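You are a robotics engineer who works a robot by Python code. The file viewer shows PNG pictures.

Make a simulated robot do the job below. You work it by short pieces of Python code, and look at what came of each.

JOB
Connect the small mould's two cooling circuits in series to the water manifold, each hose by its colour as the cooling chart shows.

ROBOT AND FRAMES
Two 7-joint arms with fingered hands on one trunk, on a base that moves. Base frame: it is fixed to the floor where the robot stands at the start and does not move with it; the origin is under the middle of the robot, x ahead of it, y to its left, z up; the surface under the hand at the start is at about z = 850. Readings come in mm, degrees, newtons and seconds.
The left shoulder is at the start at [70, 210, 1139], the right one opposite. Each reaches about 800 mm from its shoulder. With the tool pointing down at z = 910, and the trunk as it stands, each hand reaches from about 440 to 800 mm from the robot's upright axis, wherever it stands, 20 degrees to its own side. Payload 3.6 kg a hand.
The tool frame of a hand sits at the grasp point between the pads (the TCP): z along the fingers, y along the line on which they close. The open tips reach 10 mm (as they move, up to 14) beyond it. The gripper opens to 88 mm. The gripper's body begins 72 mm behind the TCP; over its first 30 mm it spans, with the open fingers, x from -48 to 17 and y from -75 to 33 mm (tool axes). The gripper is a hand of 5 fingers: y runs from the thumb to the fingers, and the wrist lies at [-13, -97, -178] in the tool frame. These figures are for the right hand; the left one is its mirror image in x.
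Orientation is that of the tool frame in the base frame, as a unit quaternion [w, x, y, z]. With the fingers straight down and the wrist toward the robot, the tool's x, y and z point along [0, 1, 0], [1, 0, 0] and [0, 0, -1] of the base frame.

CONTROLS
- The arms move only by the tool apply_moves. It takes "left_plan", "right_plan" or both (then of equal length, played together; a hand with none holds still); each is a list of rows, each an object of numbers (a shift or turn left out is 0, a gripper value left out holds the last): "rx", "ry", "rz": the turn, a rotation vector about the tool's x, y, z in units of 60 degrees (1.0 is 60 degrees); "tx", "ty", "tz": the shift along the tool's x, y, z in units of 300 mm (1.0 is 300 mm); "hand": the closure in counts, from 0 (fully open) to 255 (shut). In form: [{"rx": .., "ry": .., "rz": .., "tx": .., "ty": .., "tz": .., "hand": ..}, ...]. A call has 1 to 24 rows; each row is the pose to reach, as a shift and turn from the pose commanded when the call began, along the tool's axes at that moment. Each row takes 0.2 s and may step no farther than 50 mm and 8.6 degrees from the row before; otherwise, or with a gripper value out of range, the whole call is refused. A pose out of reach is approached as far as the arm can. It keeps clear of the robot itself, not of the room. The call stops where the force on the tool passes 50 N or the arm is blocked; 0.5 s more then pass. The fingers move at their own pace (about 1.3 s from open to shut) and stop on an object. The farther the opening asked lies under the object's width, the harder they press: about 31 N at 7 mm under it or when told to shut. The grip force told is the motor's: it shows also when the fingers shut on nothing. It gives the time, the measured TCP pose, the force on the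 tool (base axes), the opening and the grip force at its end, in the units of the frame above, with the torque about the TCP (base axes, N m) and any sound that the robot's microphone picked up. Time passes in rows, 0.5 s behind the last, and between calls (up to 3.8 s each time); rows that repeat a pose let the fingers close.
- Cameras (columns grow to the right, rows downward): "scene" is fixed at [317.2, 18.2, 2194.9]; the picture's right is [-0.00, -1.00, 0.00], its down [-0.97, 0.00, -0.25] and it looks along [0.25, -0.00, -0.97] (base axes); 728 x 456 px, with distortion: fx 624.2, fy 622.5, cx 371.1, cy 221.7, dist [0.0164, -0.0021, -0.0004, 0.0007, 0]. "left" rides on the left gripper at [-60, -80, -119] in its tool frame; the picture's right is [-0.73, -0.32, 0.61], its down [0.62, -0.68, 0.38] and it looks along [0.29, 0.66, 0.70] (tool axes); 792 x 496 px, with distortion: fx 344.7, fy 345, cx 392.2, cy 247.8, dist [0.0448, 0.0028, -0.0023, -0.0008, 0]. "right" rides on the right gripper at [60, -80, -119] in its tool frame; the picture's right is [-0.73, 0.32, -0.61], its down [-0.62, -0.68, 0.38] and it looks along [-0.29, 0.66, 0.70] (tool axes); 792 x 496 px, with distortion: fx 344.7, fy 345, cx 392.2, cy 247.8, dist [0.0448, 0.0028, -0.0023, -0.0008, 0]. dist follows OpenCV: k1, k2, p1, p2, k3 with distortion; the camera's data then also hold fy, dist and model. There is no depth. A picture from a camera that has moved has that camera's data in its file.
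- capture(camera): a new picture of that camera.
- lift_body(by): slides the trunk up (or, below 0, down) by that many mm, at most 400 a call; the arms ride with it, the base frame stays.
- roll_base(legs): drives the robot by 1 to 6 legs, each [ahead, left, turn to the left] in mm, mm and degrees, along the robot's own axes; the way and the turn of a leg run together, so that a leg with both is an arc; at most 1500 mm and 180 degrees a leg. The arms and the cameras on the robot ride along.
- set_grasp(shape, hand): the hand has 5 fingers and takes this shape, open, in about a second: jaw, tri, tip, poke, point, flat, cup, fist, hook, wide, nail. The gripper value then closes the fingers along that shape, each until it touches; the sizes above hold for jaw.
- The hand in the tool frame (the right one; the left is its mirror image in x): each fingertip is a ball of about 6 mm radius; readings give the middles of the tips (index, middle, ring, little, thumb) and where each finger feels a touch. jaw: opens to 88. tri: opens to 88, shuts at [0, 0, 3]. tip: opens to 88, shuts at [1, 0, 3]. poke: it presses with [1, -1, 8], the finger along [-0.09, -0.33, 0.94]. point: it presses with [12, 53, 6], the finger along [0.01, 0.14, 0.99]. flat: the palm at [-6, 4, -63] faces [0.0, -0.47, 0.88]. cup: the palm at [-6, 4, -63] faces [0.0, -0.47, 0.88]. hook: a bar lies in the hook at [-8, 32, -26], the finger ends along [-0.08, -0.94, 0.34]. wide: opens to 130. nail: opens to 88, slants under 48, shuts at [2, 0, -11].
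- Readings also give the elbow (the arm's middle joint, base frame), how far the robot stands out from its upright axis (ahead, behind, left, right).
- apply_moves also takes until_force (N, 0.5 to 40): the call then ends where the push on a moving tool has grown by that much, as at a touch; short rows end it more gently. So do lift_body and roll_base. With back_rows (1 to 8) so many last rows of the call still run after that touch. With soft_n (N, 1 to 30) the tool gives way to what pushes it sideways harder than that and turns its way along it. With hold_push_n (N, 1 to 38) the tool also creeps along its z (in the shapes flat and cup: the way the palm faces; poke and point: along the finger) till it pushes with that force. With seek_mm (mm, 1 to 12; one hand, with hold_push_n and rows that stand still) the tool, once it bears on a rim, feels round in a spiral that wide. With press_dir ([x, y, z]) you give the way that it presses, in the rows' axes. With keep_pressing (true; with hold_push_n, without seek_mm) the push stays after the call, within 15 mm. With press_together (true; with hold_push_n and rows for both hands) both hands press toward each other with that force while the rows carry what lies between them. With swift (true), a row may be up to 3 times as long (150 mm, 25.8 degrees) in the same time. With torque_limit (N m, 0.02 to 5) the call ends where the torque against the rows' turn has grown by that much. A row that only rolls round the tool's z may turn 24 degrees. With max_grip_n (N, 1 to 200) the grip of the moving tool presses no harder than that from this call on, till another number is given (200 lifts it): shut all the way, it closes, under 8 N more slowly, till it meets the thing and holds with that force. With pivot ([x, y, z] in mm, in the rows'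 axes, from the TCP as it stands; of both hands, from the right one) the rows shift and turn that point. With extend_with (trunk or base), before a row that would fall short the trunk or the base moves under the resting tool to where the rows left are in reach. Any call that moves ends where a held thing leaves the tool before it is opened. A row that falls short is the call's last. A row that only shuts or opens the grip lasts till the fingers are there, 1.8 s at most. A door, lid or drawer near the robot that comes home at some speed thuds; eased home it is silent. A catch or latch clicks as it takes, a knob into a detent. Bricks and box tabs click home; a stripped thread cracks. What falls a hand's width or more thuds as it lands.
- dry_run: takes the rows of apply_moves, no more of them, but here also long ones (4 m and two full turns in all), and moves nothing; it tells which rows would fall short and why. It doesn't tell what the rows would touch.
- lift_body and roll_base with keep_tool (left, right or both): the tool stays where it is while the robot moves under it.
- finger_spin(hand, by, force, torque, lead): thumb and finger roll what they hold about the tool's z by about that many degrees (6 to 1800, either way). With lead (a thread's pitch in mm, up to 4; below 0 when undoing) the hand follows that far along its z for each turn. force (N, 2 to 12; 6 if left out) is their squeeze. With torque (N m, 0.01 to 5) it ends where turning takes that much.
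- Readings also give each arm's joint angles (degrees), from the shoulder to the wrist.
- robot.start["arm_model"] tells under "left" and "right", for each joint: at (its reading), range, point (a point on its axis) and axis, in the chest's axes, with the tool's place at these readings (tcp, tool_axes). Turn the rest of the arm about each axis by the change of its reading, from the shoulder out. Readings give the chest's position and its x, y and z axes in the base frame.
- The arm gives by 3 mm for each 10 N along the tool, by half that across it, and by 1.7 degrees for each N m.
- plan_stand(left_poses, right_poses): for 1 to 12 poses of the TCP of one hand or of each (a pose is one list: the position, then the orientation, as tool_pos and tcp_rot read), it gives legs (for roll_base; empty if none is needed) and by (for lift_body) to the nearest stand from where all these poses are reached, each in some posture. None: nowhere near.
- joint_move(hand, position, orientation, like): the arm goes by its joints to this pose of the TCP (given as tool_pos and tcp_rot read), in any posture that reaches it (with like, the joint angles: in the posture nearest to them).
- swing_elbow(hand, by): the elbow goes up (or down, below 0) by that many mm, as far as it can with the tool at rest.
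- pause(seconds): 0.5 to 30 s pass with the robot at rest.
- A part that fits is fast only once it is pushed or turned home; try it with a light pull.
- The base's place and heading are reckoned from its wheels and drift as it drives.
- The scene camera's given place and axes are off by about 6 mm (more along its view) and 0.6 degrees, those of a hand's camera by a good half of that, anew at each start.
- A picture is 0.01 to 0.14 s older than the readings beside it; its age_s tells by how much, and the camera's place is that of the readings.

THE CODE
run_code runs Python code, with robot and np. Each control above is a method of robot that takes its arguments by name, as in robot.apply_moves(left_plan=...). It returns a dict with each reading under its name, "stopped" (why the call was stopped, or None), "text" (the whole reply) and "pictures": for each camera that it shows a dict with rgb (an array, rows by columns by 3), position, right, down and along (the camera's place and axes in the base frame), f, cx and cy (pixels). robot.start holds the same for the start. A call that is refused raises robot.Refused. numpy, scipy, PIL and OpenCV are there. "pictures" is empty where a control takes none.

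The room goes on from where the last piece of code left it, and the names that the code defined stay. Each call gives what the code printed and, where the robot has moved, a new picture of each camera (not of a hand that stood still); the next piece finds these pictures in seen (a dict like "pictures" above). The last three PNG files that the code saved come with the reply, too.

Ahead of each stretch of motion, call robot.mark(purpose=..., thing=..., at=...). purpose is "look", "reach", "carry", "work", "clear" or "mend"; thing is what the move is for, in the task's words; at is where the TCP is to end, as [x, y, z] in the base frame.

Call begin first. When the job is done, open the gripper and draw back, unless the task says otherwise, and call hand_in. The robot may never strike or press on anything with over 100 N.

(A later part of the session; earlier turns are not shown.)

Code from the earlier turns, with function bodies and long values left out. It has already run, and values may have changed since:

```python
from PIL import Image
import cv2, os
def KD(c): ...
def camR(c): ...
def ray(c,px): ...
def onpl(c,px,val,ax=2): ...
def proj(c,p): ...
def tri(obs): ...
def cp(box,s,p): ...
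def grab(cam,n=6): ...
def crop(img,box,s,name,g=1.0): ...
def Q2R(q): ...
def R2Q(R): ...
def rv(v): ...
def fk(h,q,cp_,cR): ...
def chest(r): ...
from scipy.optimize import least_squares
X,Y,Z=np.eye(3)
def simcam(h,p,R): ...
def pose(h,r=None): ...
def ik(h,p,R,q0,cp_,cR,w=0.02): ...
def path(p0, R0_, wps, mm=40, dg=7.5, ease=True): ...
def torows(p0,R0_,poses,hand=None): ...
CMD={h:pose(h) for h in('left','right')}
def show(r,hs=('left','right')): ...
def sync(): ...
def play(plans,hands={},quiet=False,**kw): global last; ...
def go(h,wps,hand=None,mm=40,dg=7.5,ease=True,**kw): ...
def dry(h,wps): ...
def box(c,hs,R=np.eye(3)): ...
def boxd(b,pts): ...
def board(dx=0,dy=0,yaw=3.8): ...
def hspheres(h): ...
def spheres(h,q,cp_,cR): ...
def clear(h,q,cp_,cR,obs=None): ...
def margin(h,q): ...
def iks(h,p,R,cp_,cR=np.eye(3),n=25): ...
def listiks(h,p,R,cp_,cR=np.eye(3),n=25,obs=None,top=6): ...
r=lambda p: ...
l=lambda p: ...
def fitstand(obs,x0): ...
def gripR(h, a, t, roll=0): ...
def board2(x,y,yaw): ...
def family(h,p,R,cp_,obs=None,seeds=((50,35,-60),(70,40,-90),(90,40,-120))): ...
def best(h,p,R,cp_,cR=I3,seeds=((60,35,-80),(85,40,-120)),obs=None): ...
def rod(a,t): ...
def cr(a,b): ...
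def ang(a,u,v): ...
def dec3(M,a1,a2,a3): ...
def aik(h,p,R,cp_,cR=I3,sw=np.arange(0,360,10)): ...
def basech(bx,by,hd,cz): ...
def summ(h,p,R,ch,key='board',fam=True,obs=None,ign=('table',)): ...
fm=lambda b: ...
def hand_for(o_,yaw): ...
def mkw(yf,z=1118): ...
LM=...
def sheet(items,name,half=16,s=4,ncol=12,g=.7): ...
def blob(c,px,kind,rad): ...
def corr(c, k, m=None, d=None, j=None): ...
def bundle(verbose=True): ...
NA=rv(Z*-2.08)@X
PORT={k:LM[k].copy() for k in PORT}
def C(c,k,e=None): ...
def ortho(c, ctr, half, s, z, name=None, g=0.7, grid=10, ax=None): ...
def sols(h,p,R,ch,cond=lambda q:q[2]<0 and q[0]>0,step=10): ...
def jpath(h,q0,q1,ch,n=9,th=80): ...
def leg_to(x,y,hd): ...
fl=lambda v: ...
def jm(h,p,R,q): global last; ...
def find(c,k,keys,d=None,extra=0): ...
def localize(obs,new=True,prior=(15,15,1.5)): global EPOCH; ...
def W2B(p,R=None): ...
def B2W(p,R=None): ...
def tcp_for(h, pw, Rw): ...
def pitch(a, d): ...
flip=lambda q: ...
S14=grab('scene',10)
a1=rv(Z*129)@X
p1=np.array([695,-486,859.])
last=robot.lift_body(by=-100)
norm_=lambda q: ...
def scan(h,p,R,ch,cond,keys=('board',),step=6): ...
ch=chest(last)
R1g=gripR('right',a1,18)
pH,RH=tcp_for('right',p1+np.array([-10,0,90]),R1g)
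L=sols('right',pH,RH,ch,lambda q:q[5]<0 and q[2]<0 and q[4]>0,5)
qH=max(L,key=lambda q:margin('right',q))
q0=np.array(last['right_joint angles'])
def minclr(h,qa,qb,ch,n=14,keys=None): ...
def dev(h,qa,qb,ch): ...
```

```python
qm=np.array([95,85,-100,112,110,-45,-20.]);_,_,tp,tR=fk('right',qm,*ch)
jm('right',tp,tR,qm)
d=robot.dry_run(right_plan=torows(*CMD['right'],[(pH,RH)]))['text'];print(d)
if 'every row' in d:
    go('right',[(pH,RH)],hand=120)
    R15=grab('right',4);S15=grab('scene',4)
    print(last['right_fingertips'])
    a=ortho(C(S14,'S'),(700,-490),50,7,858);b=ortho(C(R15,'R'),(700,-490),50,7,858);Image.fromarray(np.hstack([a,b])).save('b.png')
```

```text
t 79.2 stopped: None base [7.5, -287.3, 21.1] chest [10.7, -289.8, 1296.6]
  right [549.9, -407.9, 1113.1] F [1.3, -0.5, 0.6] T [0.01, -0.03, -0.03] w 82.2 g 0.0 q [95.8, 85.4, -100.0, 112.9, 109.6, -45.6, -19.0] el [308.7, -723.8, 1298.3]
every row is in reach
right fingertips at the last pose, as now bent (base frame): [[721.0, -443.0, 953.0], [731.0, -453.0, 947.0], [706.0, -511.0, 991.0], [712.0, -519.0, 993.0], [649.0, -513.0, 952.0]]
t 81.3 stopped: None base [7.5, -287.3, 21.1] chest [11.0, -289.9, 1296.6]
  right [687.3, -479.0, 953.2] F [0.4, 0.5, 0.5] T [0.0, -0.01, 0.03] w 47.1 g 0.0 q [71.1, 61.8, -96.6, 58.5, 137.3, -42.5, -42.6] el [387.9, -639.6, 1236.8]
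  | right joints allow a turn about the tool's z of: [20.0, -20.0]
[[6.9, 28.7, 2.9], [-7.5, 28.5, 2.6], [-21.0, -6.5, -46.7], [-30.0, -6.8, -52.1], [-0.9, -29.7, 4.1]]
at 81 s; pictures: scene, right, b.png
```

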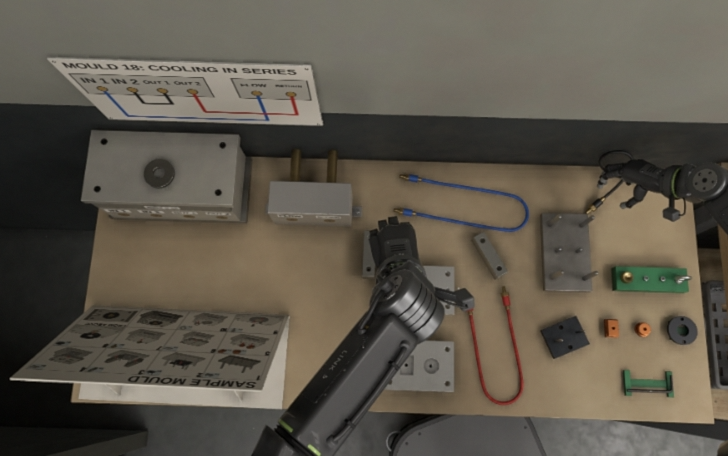

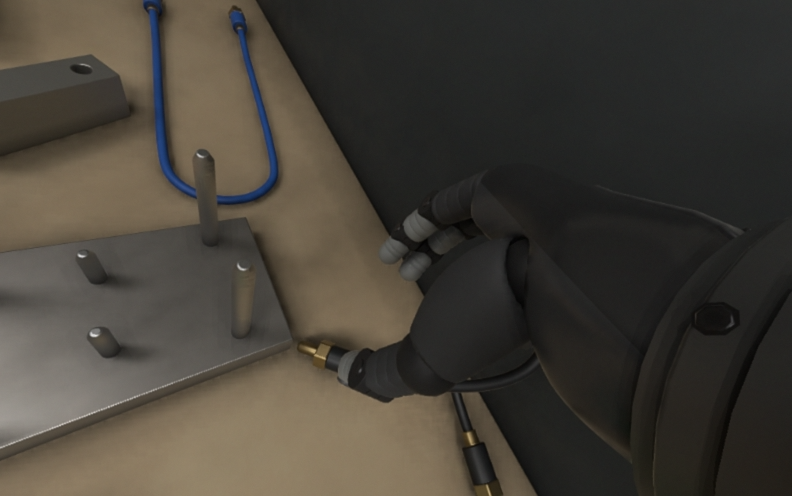

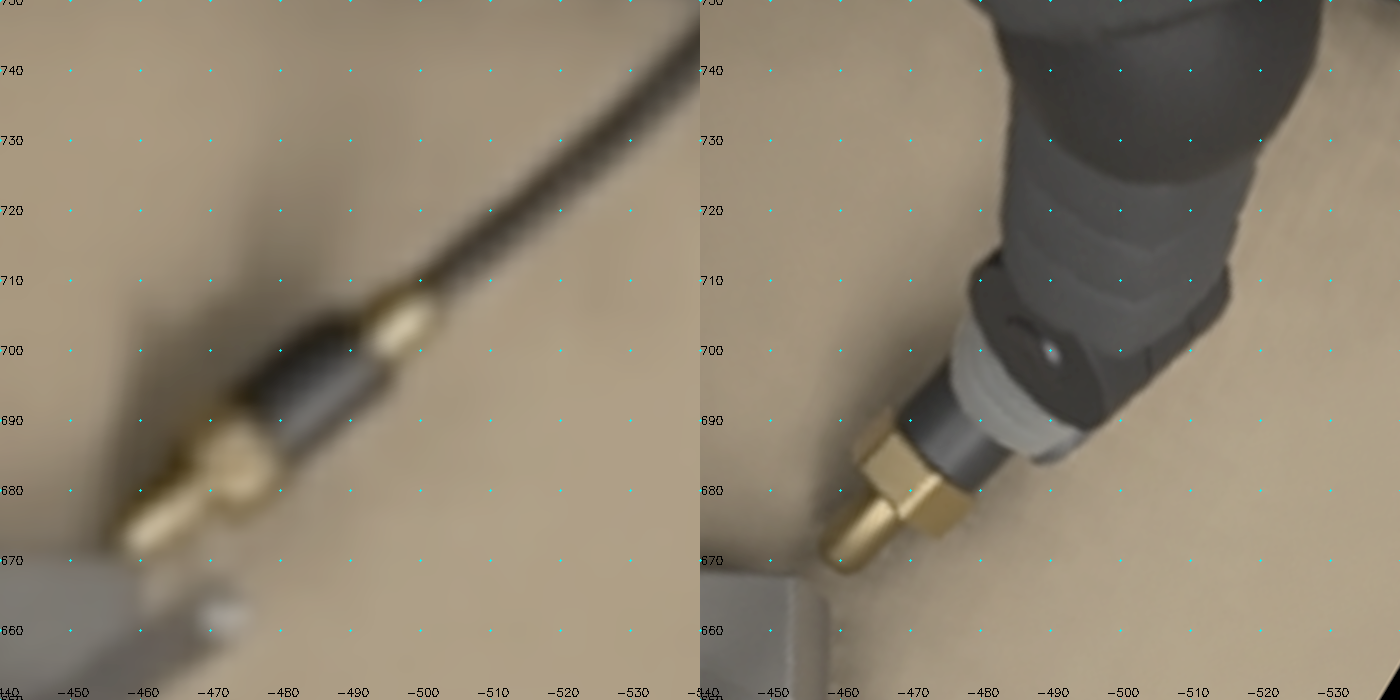

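```python
PROF=[(0,2.6),(1.5,4),(14,4),(14,8.6),(22,8.6),(22,7.5),(42,7.5),(42,4.5),(50,4.5)]
def overlay(c,tip,a,s=8,half=None,g=.7,ports=()):
    a=a/np.linalg.norm(a);ctr=proj(c,tip-a*22);d=(tip-c['position'])@c['along'];half=half or int(max(22,42*c['f']/d));s=max(2,int(round(350/half)))
    x0,y0=np.round(ctr-half).astype(int)
    M=np.array([[s,0,-s*x0],[0,s,-s*y0]],float);im=cv2.warpAffine(c['rgb'],M,(700,700),flags=cv2.INTER_CUBIC);im=np.ascontiguousarray((255*(im/255.)**g).astype(np.uint8))
    T=lambda p:(np.round((proj(c,p)-[x0,y0])*s*16)).astype(np.int32)
    v=np.cross(a,tip-a*22-c['position']);v/=np.linalg.norm(v);w=np.cross(a,v)
    for sg in(1,-1): cv2.polylines(im,[T([tip-a*x+sg*r*v for x,r in PROF])],False,(0,255,0),1,cv2.LINE_AA,4)
    th=np.linspace(0,2*np.pi,40)
    for x,r in((0,2.6),(14,4),(22,7.5),(42,7.5)): cv2.polylines(im,[T([tip-a*x+r*(np.cos(t)*v+np.sin(t)*w) for t in th])],False,(0,255,255),1,cv2.LINE_AA,4)
    for pt in ports:
        for r in(4.3,12): cv2.polylines(im,[T([pt+r*(np.cos(t)*Z+np.sin(t)*np.cross(Z,NA)) for t in th])],False,(255,0,255),1,cv2.LINE_AA,4)
    cv2.putText(im,f'{x0},{y0} x{s}',(4,14),0,.5,(255,255,0),1);return im
def fitconn(obs,tip0,a0,prior=None):
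    def un(x): return x[:3],rv(x[3]*u1+x[4]*u2)@a0
    a0=a0/np.linalg.norm(a0);u1=np.cross(a0,Z+.01*X);u1/=np.linalg.norm(u1);u2=np.cross(a0,u1)
    def f(x):
        t_,a_=un(x);r=[(proj(c,t_-a_*s)-px)/sg for c,s,px,sg in obs]
        if prior: r.append(prior(t_,a_))
        return np.concatenate(r)
    s=least_squares(f,np.r_[tip0,0,0]);t_,a_=un(s.x);print('tip',t_,'heading',np.degrees(np.arctan2(a_[1],a_[0])).round(1),'pitch',np.degrees(np.arcsin(a_[2])).round(1),'res',s.fun.round(1));return t_,a_
Sc=C(S14,'S');Rc_=C(R15,'R')
op=lambda c,ctr,half,s,z,px:proj(c,[ctr[0]+half-px[1]/s,ctr[1]+half-px[0]/s,z])
g_=lambda c,px:op(c,(700,-490),50,7,858,px)
obs=[(Sc,0,g_(Sc,(118,548)),1.2),(Sc,22,g_(Sc,(262,437)),1.2),(Sc,42,g_(Sc,(372,345)),1.2),(Sc,50,g_(Sc,(432,297)),1.2),(Rc_,0,g_(Rc_,(130,567)),.5),(Rc_,14,g_(Rc_,(192,500)),.5),(Rc_,22,g_(Rc_,(236,458)),.5)]
tip,a1=fitconn(obs,np.array([670,-458,856.]),a1)
Image.fromarray(np.hstack([overlay(Sc,tip,a1),overlay(Rc_,tip,a1)])).save('a.png');print(tip-a1*31)
```

```text
tip [ 669.1 -458.3  857.5] heading 130.3 pitch -15.5 res [ 0.6  1.  -0.2  1.2  0.1  0.9 -0.5  1.3 -0.3 -0.2  1.2  1.  -0.4 -0.9]
[ 688.4 -481.1  865.8]
at 81 s; pictures: a.png
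```

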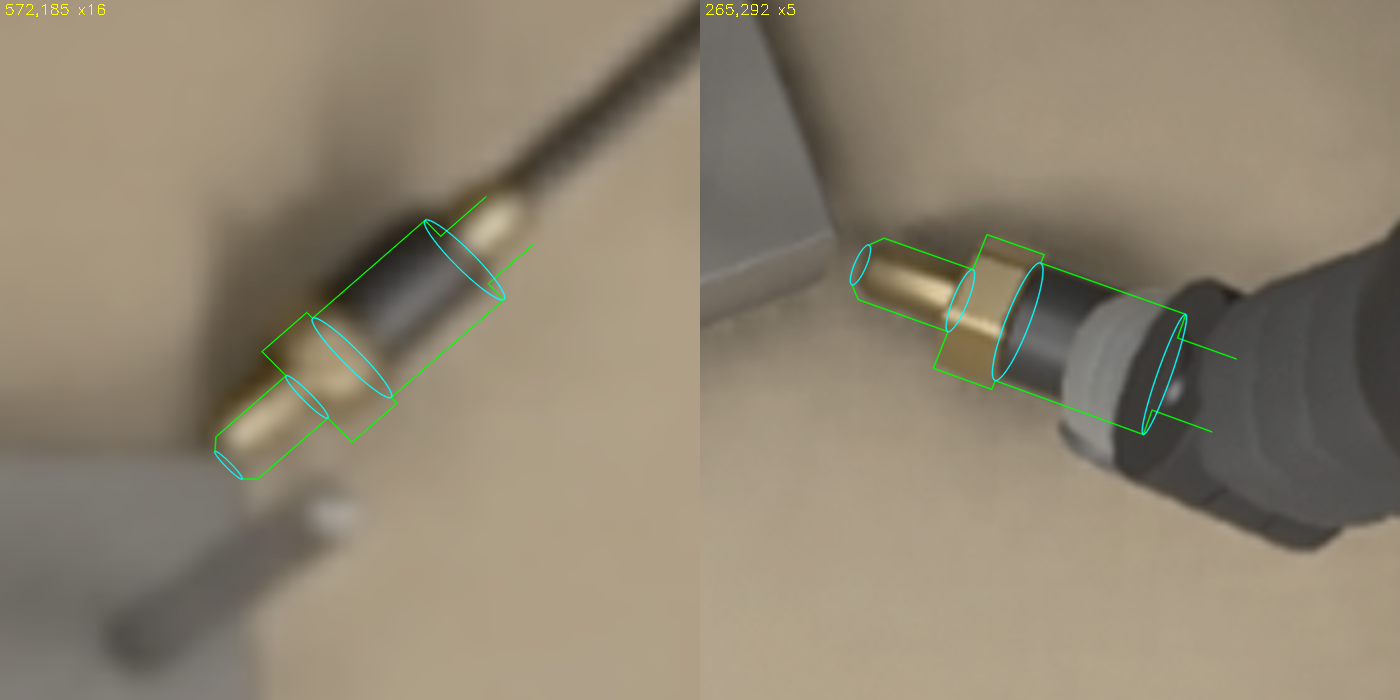

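```python
pg=np.array([689.3,-480.8,862.8]);Rg=gripR('right',a1,18)
go('right',[tcp_for('right',pg-Rg[:,2]*30,Rg),tcp_for('right',pg-Rg[:,2]*8,Rg)],hand=160,mm=20,quiet=True)
go('right',[tcp_for('right',pg,Rg)],mm=3,ease=False,until_force=3)
print(last['right_fingertips'],last.get('right_touch'))
R16=grab('right',3);Image.fromarray(overlay(C(R16,'R'),pg+a1*31,a1)).save('a.png')
```

```text
t 84.8 stopped: None base [7.5, -287.3, 21.1] chest [11.8, -289.1, 1296.4]
  right [691.7, -476.7, 867.2] F [-0.9, 0.1, 0.5] T [0.01, -0.01, -0.02] w 33.0 g 0.0 q [63.7, 56.0, -98.8, 58.0, 125.9, -24.4, -42.6] el [391.7, -619.4, 1209.3]
  | right joints allow a turn about the tool's z of: [0.0, -30.0]
[[6.3, 22.3, 3.2], [-6.7, 22.3, 4.4], [-21.0, -6.5, -46.7], [-30.7, -6.8, -51.4], [0.3, -23.1, 1.3]] None
at 85 s; pictures: scene, right, a.png
```

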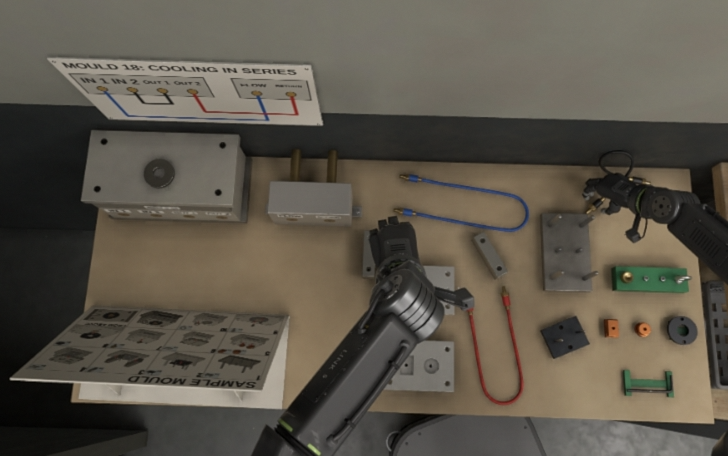

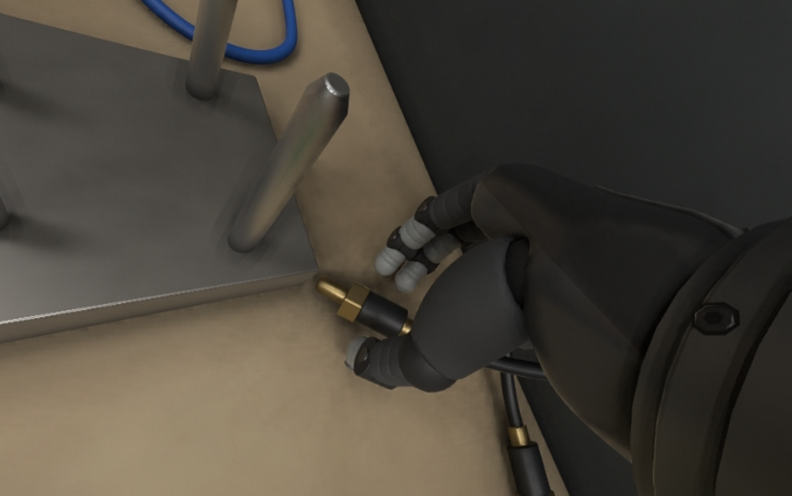

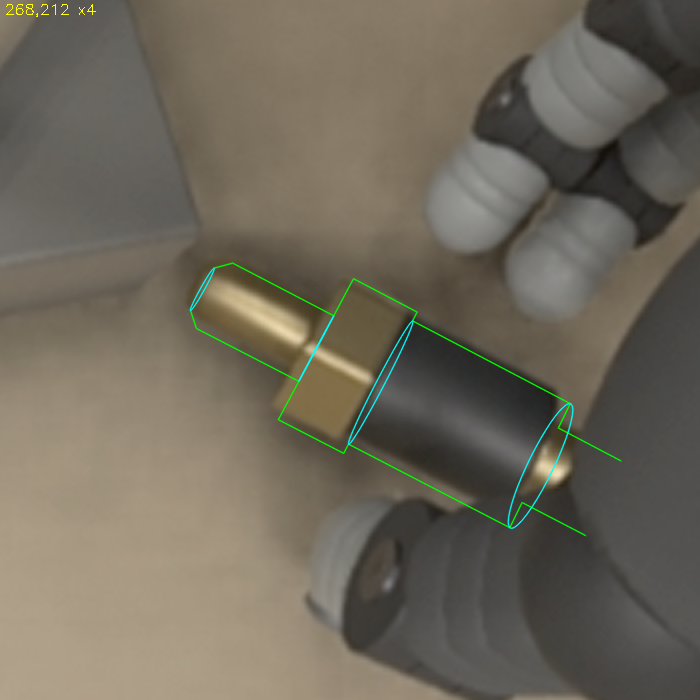

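```python
c15=C(R15,'R');c16=C(R16,'R')
o15=lambda p:np.array([265,292])+np.array(p)/5;o16=lambda p:np.array([268,212])+np.array(p)/4
obs=[(c15,0,o15((162,266)),.4),(c15,14,o15((261,303)),.4),(c15,22,o15((315,324)),.4),(c16,0,o16((200,286)),.4),(c16,14,o16((312,346)),.4),(c16,22,o16((378,378)),.4),(c16,42,o16((530,458)),.6)]
tip,a2=fitconn(obs,tip,a1,prior=lambda t_,a_:np.array([(np.degrees(np.arcsin(a_[2]))+15)/3]))
pw,Rw=B2W(*pose('right'));print(tip-a2*31,'in tool',Rw.T@(tip-a2*31-pw),Rw.T@a2)
```

```text
tip [ 670.  -457.6  854.1] heading 131.5 pitch -13.2 res [-0.7 -0.1 -0.3 -1.1  1.4 -1.6 -0.6  0.4  0.3 -0.1 -1.1  0.7  1.1  1.3  0.6]
[ 690.  -480.2  861.2] in tool [1.  2.9 6.1] [ 1.  -0.   0.3]
at 85 s; pictures: none, as the robot has not moved
```

```python
def tips(h): print('  tips',last[h+'_fingertips'][0],last[h+'_fingertips'][1],last[h+'_fingertips'][4],'touch',last.get(h+'_touch'),'w',last[h+'_width'],'g',last[h+'_grip_force'])
p,R=CMD['right'];p2=p+R@np.array([0.8,1.8,2.6])
play({'right':[(p2,R),(p2,R),(p2,R)]},{'right':[160,160,255]},max_grip_n=12);tips('right')
Ra=grab('right',3)
go('right',[(p2+Z*35,R)],mm=12,quiet=True);tips('right');Rb_=grab('right',3)
def strip(cs,name,box_=(300,230,440,370),s=4):
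    Image.fromarray(np.hstack([cv2.resize((255*(c['rgb'][box_[1]:box_[3],box_[0]:box_[2]]/255.)**.7).astype(np.uint8),None,fx=s,fy=s,interpolation=cv2.INTER_CUBIC) for c in cs])).save(name)
strip([Ra,Rb_],'a.png')
```

```text
t 86.7 stopped: None base [7.5, -287.3, 21.1] chest [11.9, -289.1, 1296.4]
  right [693.7, -471.6, 864.0] F [-0.9, -0.7, -0.5] T [0.03, -0.04, -0.01] w 12.6 g 11.7 q [63.3, 55.4, -98.5, 57.3, 126.0, -24.4, -42.9] el [397.6, -621.2, 1205.6]
  | left_mean force: [-0.2, -0.1, -0.07]
  | right_mean force: [0.0, 0.06, 0.07]
  | right_touch: [[8.8, 6.5, 1.9], [-6.0, 5.2, 3.2], -, -, [-0.4, -9.8, 2.2]]
  | right joints allow a turn about the tool's z of: [0.0, -30.0]
  tips [7.1, 11.1, 2.9] [-7.7, 8.9, 2.5] [1.3, -14.1, 2.9] touch [[8.8, 6.5, 1.9], [-6.0, 5.2, 3.2], None, None, [-0.4, -9.8, 2.2]] w 12.6 g 11.7
  tips [7.7, 9.4, 3.1] [-8.6, 8.3, 2.4] [0.3, -14.6, 1.8] touch [[7.7, 6.3, 2.3], [-8.6, 3.6, 1.9], None, None, [0.0, -10.8, 3.4]] w 11.1 g 12.7
at 88 s; pictures: scene, right, a.png
```

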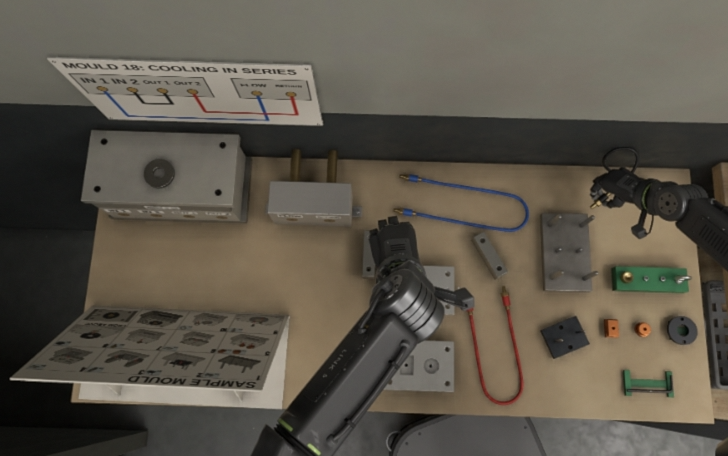

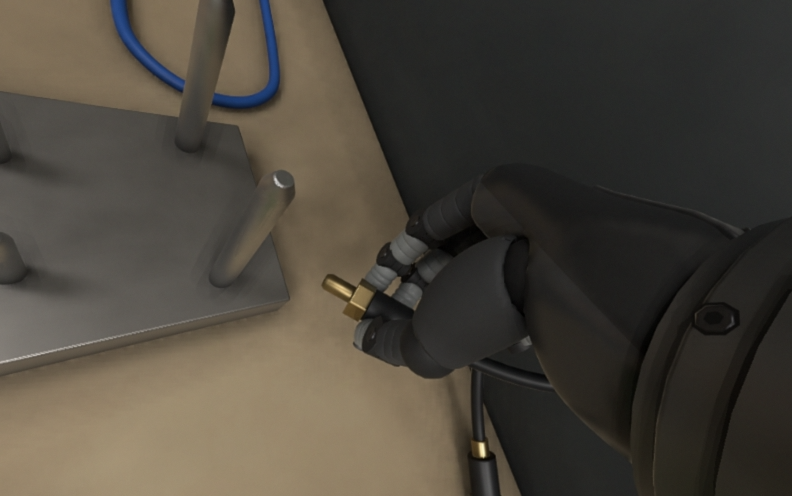

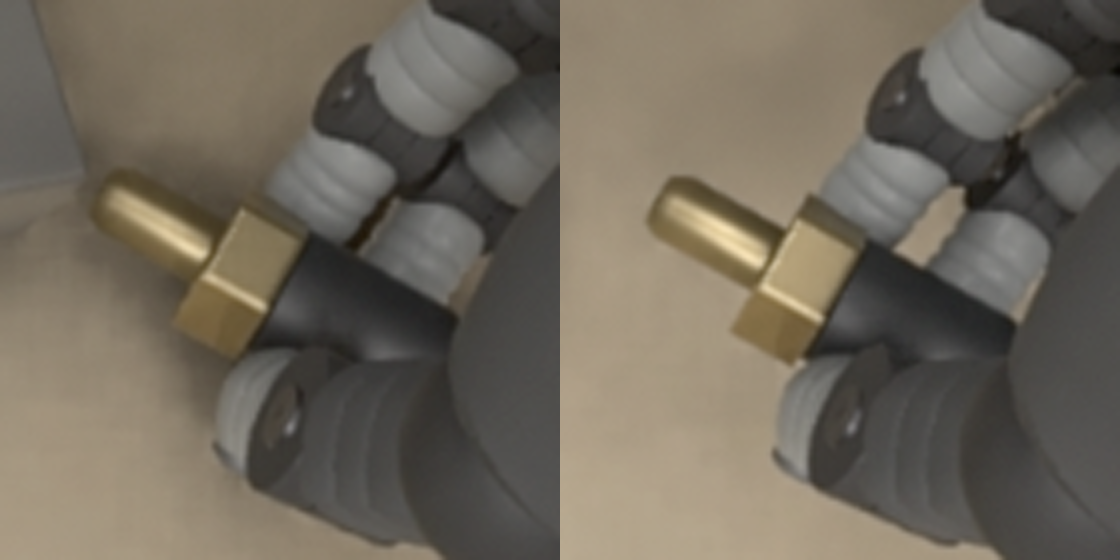

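```python
last=robot.pause(seconds=2);tips('right');Rc2=grab('right',3);print(last['time'])
strip([Ra,Rb_,Rc2],'a.png')
```

```text
tips [7.7, 9.4, 3.1] [-8.6, 8.3, 2.4] [0.3, -14.6, 1.8] touch [[7.8, 5.9, 1.8], [-7.9, 4.3, 1.8], None, None, [0.3, -10.6, 2.5]] w 11.1 g 12.1
90.1
at 90 s; pictures: scene, a.png
```

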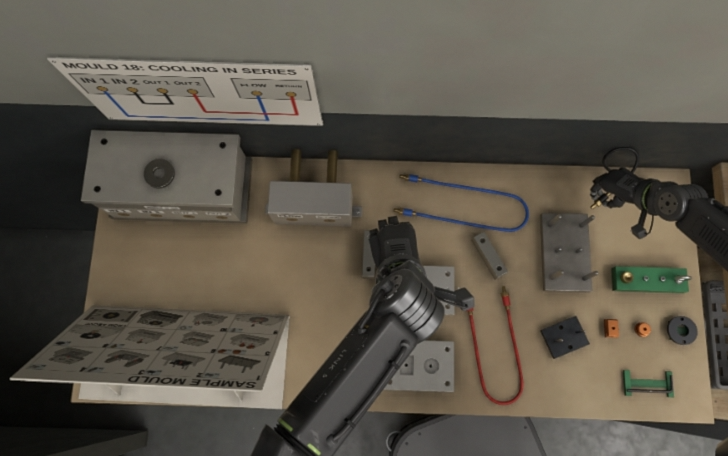

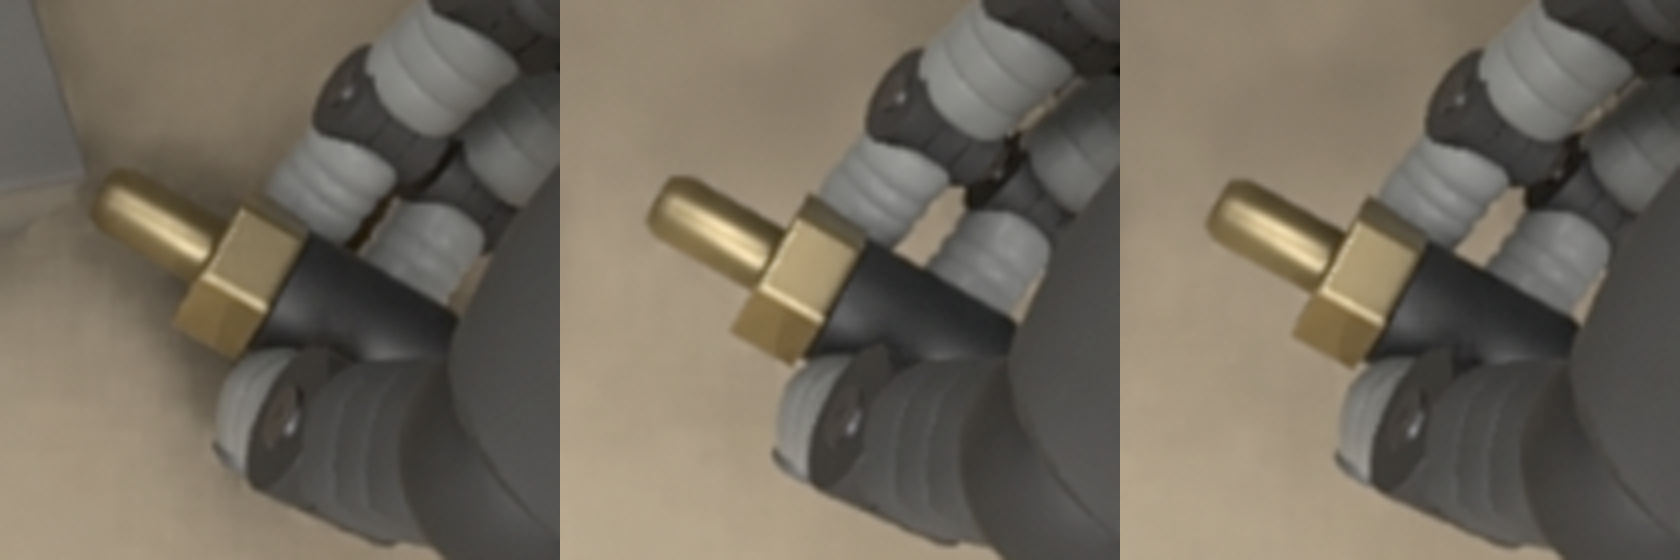

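```python
robot.mark(purpose='carry',thing='black hose, first coupling to OUT 1',at=fl(PORT['OUT1']-NA*16))
def G(h,p,hd,pi_,ro,t=18): return tcp_for(h,p,gripR(h,pitch(rv(Z*hd)@X,pi_) if pi_ else rv(Z*hd)@X,t,ro))
def ok(h,wp):
    d=robot.dry_run(**{h+'_plan':torows(*CMD[h],wp)})['text']
    if 'every row' not in d: print(d)
    return 'every row' in d
wp=[G('right',(688,-495,1000),125,-5,0),G('right',(680,-510,1120),85,5,12),G('right',(675,-510,1215),45,12,35)]
okk=ok('right',wp)
if okk:
    go('right',wp,mm=35);tips('right');Rd=grab('right',1)
    if not last['stopped']:
        last=robot.lift_body(by=100);sync();print(last['stopped'])
        wp=[G('right',(610,-420,1310),15,12,50)]
        if not last['stopped'] and ok('right',wp):
            go('right',wp,mm=25);tips('right');Re=grab('right',1)
            if not last['stopped']:
                last=robot.roll_base(legs=[leg_to(5,226,21.1)]);show(last);sync();tips('right')
    R17=grab('right',3);S17=grab('scene',3);L17=grab('left',3)
    strip([Rd,R17],'a.png')
```

```text
t 94.4 stopped: None base [7.5, -287.3, 21.1] chest [11.6, -289.3, 1299.4]
  right [678.7, -505.5, 1217.5] F [0.6, 0.3, -0.1] T [0.02, -0.03, 0.01] w 11.0 g 11.8 q [116.7, 74.9, -106.7, 81.3, 100.7, -74.1, 81.8] el [343.9, -695.1, 1338.1]
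  | right_touch: [[8.4, 5.1, 1.7], [-9.5, 5.2, 2.7], -, -, [-0.7, -10.9, 3.1]]
  | right joints allow a turn about the tool's z of: [30.0, -110.0]
  tips [7.7, 9.4, 3.1] [-9.0, 8.7, 3.1] [-0.9, -15.2, 2.5] touch [[8.4, 5.1, 1.7], [-9.5, 5.2, 2.7], None, None, [-0.7, -10.9, 3.1]] w 11.0 g 11.8
None
t 98.4 stopped: None base [7.5, -287.3, 21.1] chest [11.8, -290.5, 1400.9]
  right [612.2, -417.8, 1311.6] F [0.5, -0.4, -1.1] T [0.03, -0.03, 0.05] w 11.4 g 11.9 q [118.1, 80.5, -107.3, 111.0, 91.8, -69.9, 138.0] el [323.7, -713.1, 1430.9]
  | right_touch: [[5.9, 5.8, 2.1], [-8.1, 5.3, 1.4], -, -, [0.9, -11.1, 2.8]]
  | right joints allow a turn about the tool's z of: [60.0, -90.0]
  tips [6.0, 8.9, 2.8] [-8.0, 7.7, 3.5] [0.3, -14.0, 2.0] touch [[5.9, 5.8, 2.1], [-8.1, 5.3, 1.4], None, None, [0.9, -11.1, 2.8]] w 11.4 g 11.9
t 102.1 stopped: None base [7.1, 228.4, 20.8] chest [10.1, 229.4, 1400.4]
  left [496.7, 491.8, 1366.6] F [0.4, 0.7, -0.4] T [-0.04, -0.03, 0.01] w 49.5 g 0.1 q [130.9, 30.9, -116.6, 100.8, 93.8, -57.2, 54.8] el [151.3, 652.2, 1573.7]
  right [610.5, 102.8, 1312.7] F [-0.3, -0.2, -0.2] T [0.01, -0.03, -0.02] w 10.0 g 12.3 q [118.1, 80.3, -107.2, 110.9, 91.9, -70.0, 138.0] el [318.0, -194.1, 1428.3]
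  | right_touch: [[7.6, 5.5, 2.7], [-7.7, 5.6, 2.3], -, -, [-0.1, -11.0, 3.4]]
  tips [6.7, 9.4, 3.1] [-7.3, 8.4, 2.7] [0.8, -15.2, 3.4] touch [[7.6, 5.5, 2.7], [-7.7, 5.6, 2.3], None, None, [-0.1, -11.0, 3.4]] w 10.0 g 12.3
at 103 s; pictures: scene, right, left, a.png
```

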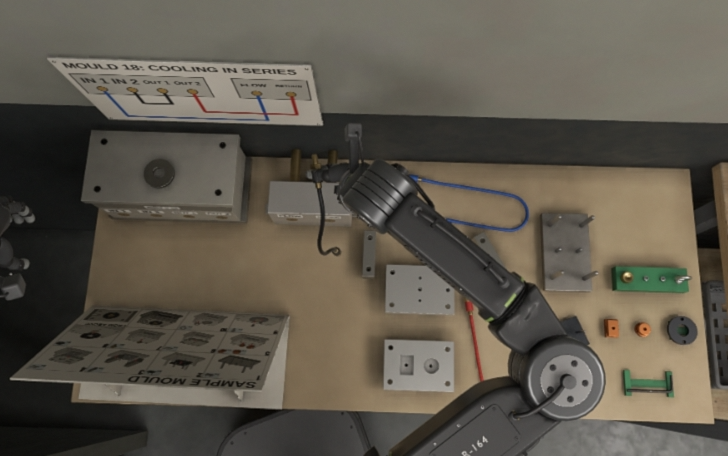

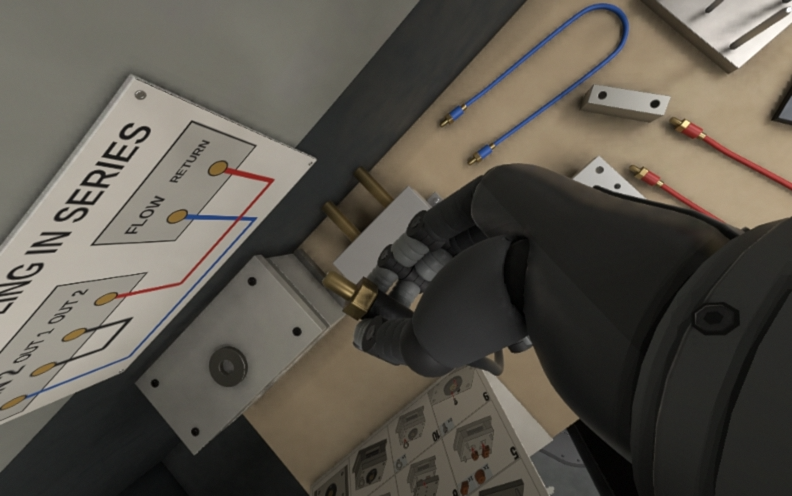

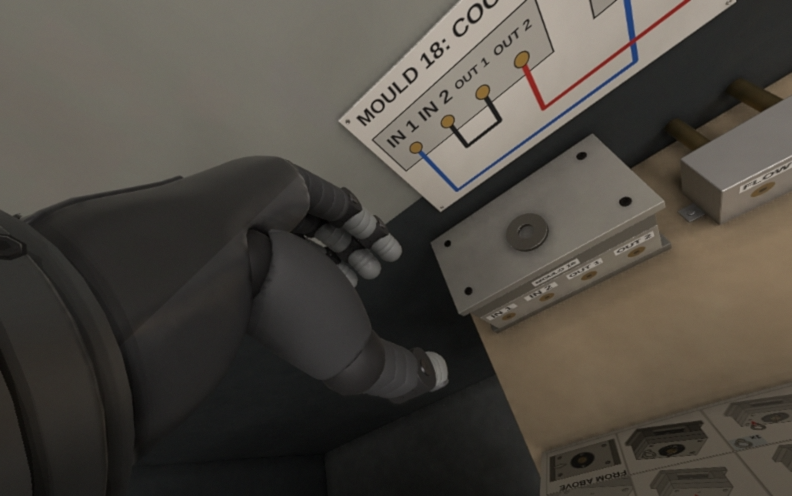

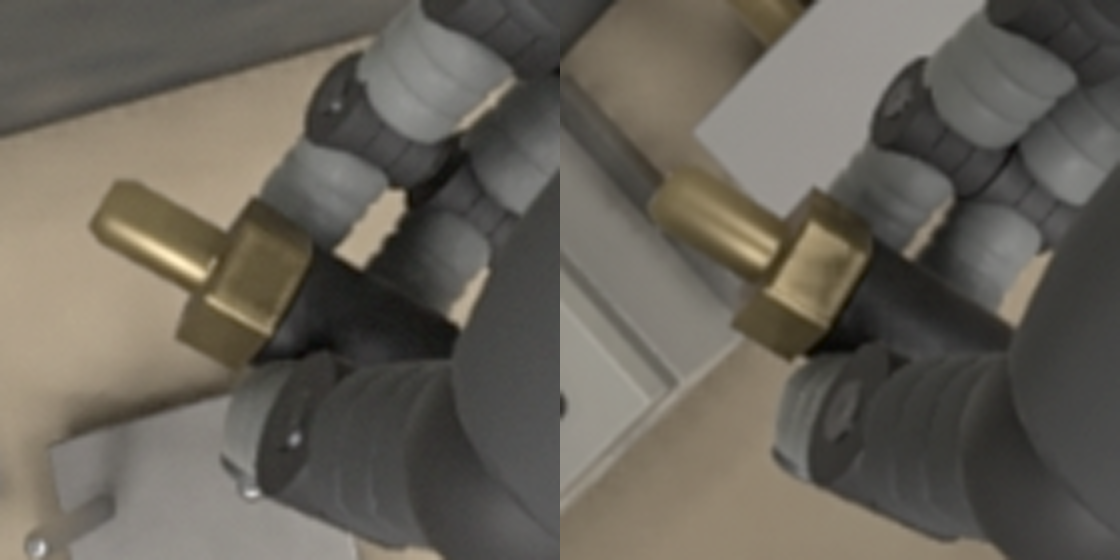

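```python
ob=find(L17,'L',['mFL','mBL','mFR','mBR','IN1','IN2','OUT1','OUT2','FLOW'],extra=4)+find(R17,'R',['mFL','mBL','mFR','mBR','q1','q2'],extra=4)
sheet([(n,c,px) for n,c,k,px in ob],'a.png',ncol=8);localize(ob)
print([onpl(C(S17,'S'),(336,251),z) for z in(950,1000)])
wp=[G('right',(608,115,1205),10,10,50),G('right',(600,190,1110),5,6,50),G('right',(596,300,995),0,2,50),G('right',PORT['OUT1']-NA*62,-2.08,0,50)]
ch=chest(last);ch=(ch[0]-Z*55,ch[1]);q=np.array(last['right_joint angles'])
for pp,RR in path(CMD['right'][0]-Z*55,CMD['right'][1],wp)[::2]:
    q,e=ik('right',pp,RR,q,*ch);print(q.round(0),round(e),{k:v for k,v in clear('right',q,*ch).items() if v[0]<60})
```

```text
drift [-0.0, -0.05, -0.75] {'mFL': 6.2, 'mBL': 6.1, 'mFR': 4.9, 'mBR': 4.9, 'IN1': 1.2, 'IN2': 1.0, 'OUT1': 0.5, 'OUT2': 0.2, 'FLOW': 0.4, 'q1': 2.0, 'q2': 1.4}
[array([569.2,  88.4, 950. ]), array([ 559. ,   85.5, 1000. ])]
[ 116.   79. -109.  112.   90.  -68.  141.] 0 {}
[ 109.   73. -113.  114.   81.  -60.  158.] 0 {}
[  92.   64. -105.  112.   71.  -59.  171.] 0 {}
[ 55.  50. -66. 105.  55. -74. 171.] 0 {}
[ 46.  36. -60.  94.  45. -76. 171.] 0 {}
[ 45.  23. -62.  78.  39. -72. 171.] 0 {}
[ 47.  12. -63.  62.  37. -66. 170.] 0 {'mould': (45, 'cam'), 'table': (31, 'hand'), 'board': (49, 'fore')}
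at 103 s; pictures: a.png
```

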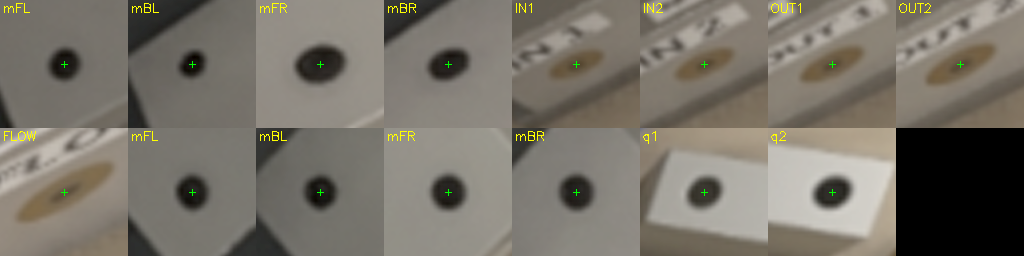

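```python
last=robot.lift_body(by=-55);sync();print(last['stopped'])
wp=[G('right',(608,115,1205),14,8,54),G('right',(600,190,1110),12,4,58),G('right',(596,300,995),6,0,58),G('right',PORT['OUT1']-NA*62,-2.08,0,56)]
if ok('right',wp):
    go('right',wp,mm=30);tips('right')
    R18=grab('right',4);S18=grab('scene',4);L18=grab('left',4)
    print(clear('right',np.array(last['right_joint angles']),*chest(last)))
```

```text
None
t 111.3 stopped: None base [7.1, 228.4, 20.8] chest [10.6, 230.3, 1345.5]
  right [588.8, 414.4, 902.0] F [0.3, 0.1, -1.3] T [0.04, -0.01, -0.01] w 10.6 g 12.5 q [47.1, 16.3, -68.0, 65.3, 42.4, -57.8, 172.8] el [381.9, 82.3, 1151.6]
  | right_touch: [[8.0, 6.7, 4.1], [-8.2, 4.6, 1.2], -, -, [0.9, -8.8, 1.8]]
  | right joints allow a turn about the tool's z of: [80.0, -100.0]
  tips [7.8, 11.1, 3.9] [-8.6, 5.9, 1.7] [1.7, -12.4, 2.3] touch [[8.0, 6.7, 4.1], [-8.2, 4.6, 1.2], None, None, [0.9, -8.8, 1.8]] w 10.6 g 12.5
{'mould': (41, 'cam'), 'mani': (125, 'hand'), 'table': (27, 'hand'), 'wall': (195, 'cam'), 'board': (60, 'fore'), 'panel': (519, 'wrist'), 'pins': (442, 'fore'), 'green': (564, 'fore')}
at 112 s; pictures: scene, right, left
```

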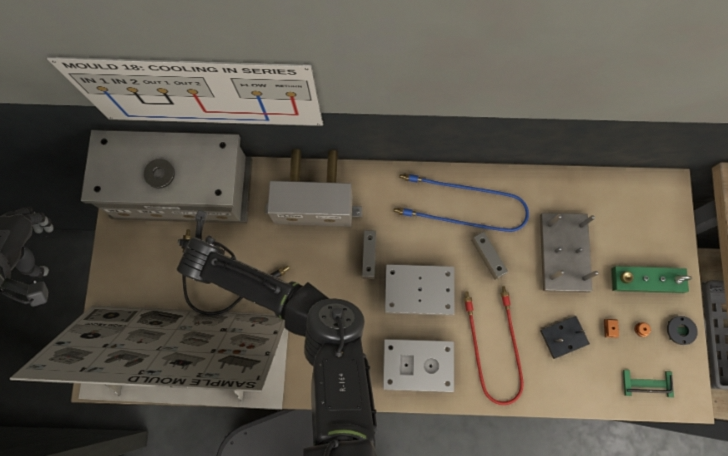

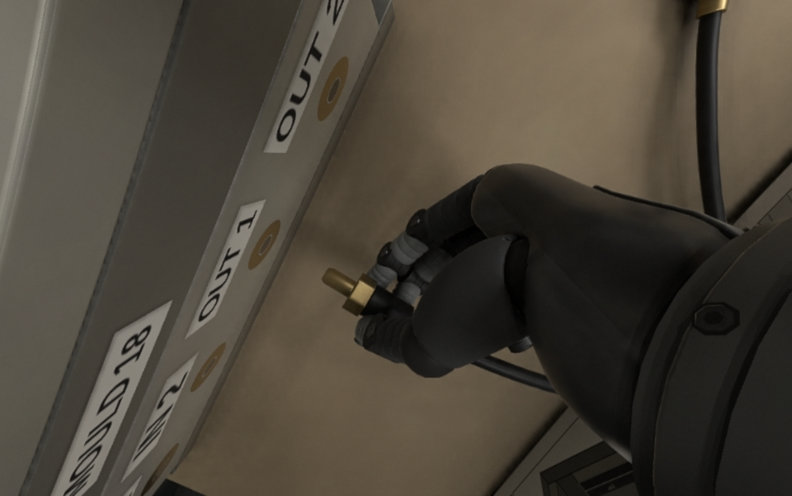

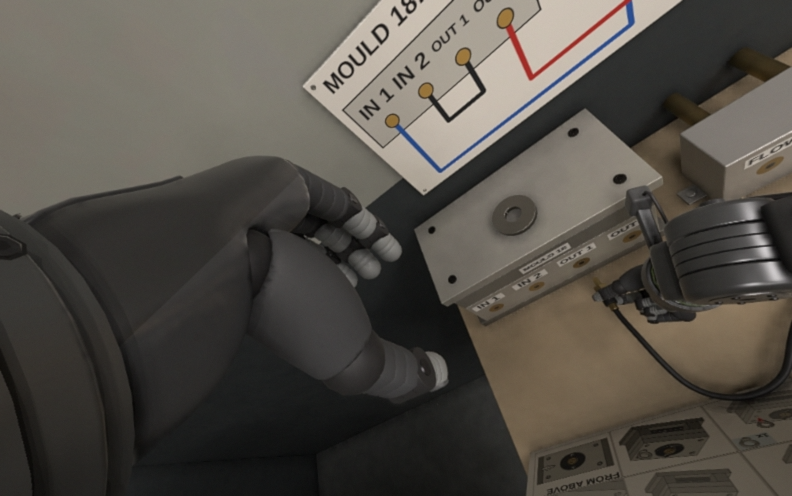

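```python
def pnp(c,k,obs,sig=(3,3,3,.35,.35,.35)):
    c0=C(c,k)
    def mk(x):
        o_=dict(c0);o_['position']=c0['position']+x[:3];R=rv(x[3:])@camR(c0);o_['right'],o_['down'],o_['along']=R.T;return o_
    def f(x): return np.r_[np.concatenate([(proj(mk(x),LM[n])-px)/.3 for n,_,_,px in obs]),x/np.array(sig)]
    s=least_squares(f,np.zeros(6),loss='soft_l1');print(k,'shift',s.x.round(2).tolist(),{o_[0]:round(float(np.linalg.norm(e))*.3,1) for o_,e in zip(obs,s.fun[:-6].reshape(-1,2))});return mk(s.x)
obR=find(R18,'R',['OUT1','OUT2','IN2'],extra=6);obL=find(L18,'L',['mFL','mBL','mFR','mBR','IN1','IN2','OUT1','FLOW'],extra=3)
sheet([(n,c,px) for n,c,k,px in obR+obL],'a.png',ncol=6,half=32,s=4)
cR=pnp(R18,'R',obR);cL=pnp(L18,'L',obL);cS=C(S18,'S')
pw,Rw=B2W(*pose('right'));a0=Rw@np.array([np.cos(.26),0,np.sin(.26)]);t0=pw+Rw@np.array([0,-2,2.8])+a0*29
Image.fromarray(np.hstack([overlay(C(R18,'R'),t0,a0),overlay(cL,t0,a0,ports=[PORT['OUT1']])])).save('b.png')
```

```text
R shift [2.45, 3.62, 2.24, 0.09, -0.08, -0.0] {'OUT1': 0.0, 'OUT2': 0.0, 'IN2': 0.0}
L shift [1.36, -0.51, -1.62, -0.14, -0.06, -0.12] {'mFL': 0.1, 'mBL': 0.1, 'mFR': 0.0, 'mBR': 0.1, 'IN1': 0.4, 'IN2': 0.0, 'OUT1': 0.1}
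at 112 s; pictures: a.png, b.png
```

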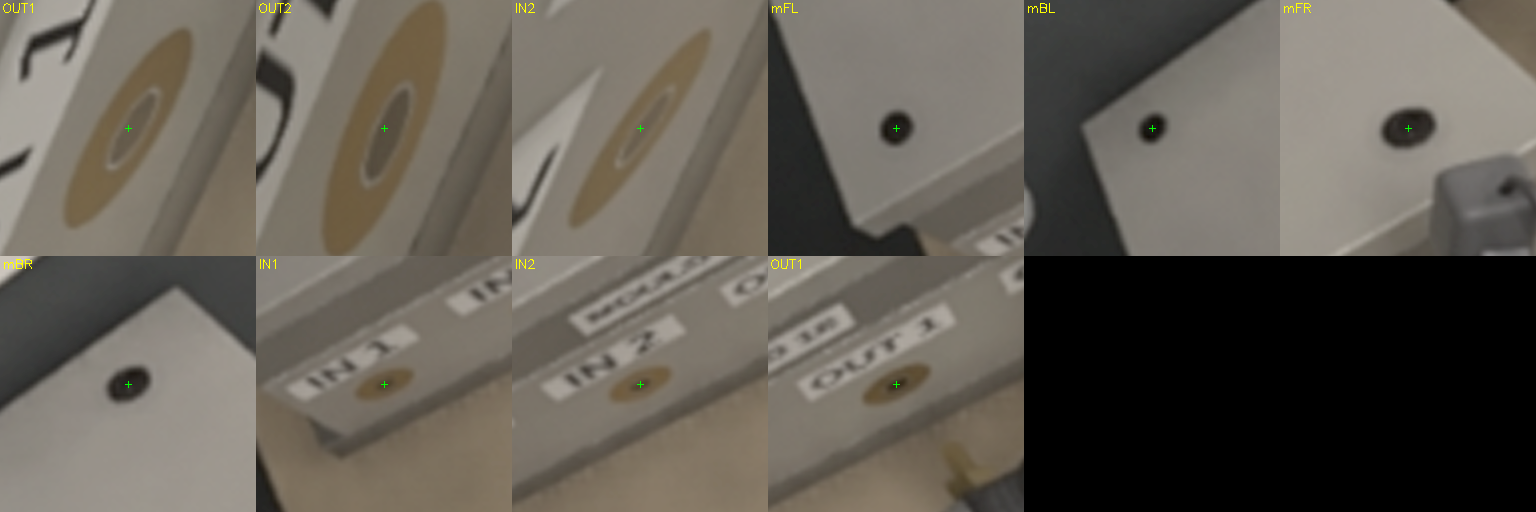

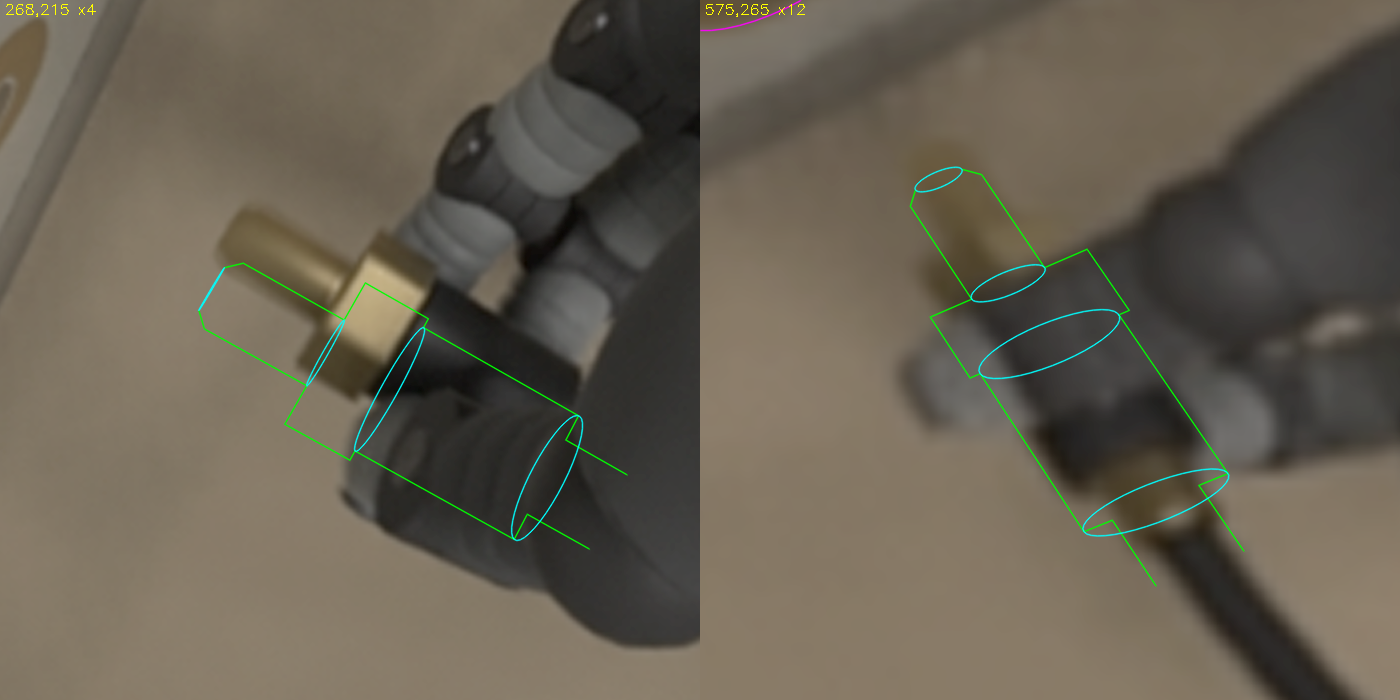

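```python
oR=lambda p:np.array([268,215])+np.array(p)/4;oL=lambda p:np.array([575,265])+np.array(p)/12
obs=[(cR,0,oR((228,224)),.4),(cR,14,oR((341,298)),.4),(cR,22,oR((396,334)),.5),(cR,42,oR((543,432)),1.),(cL,0,oL((228,146)),.5),(cL,50,oL((482,528)),.5),(cL,42,oL((435,460)),.8)]
tip,a2=fitconn(obs,t0,a0)
Image.fromarray(np.hstack([overlay(cR,tip,a2,ports=[PORT['OUT1']]),overlay(cL,tip,a2,ports=[PORT['OUT1']])])).save('b.png')
def toolframe(h,cfix,c0): # hand pose in the world that goes with a re-localised hand camera
    pw,Rw=B2W(*pose(h));D=camR(cfix)@camR(c0).T;return cfix['position']+D@(pw-c0['position']),D@Rw
pT,RT=toolframe('right',cR,C(R18,'R'));tt_,at_=RT.T@(tip-pT),RT.T@a2
print('tip in tool',tt_,'axis',at_.round(3).tolist(),'axis at pinch',tt_-at_*tt_[0]/at_[0],'t',np.degrees(np.arctan2(at_[2],at_[0])))
NB=np.cross(Z,NA);print('tip-port',[(tip-PORT['OUT1'])@v for v in(NA,NB,Z)])
```

```text
tip [628.2 405.8 901.4] heading -6.3 pitch -2.3 res [ 0.5  1.1 -2.3 -1.7  1.4  0.4  2.1  0.2  1.   0.1 -1.6  0.  -0.3  0.4]
tip in tool [30.4  4.4  8.4] axis [0.961, 0.073, 0.268] axis at pinch [ 0.   2.1 -0.1] t 15.592342137331343
tip-port [np.float64(-28.849488183871337), np.float64(-2.8331370976623766), np.float64(1.454252278176682)]
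at 112 s; pictures: b.png
```

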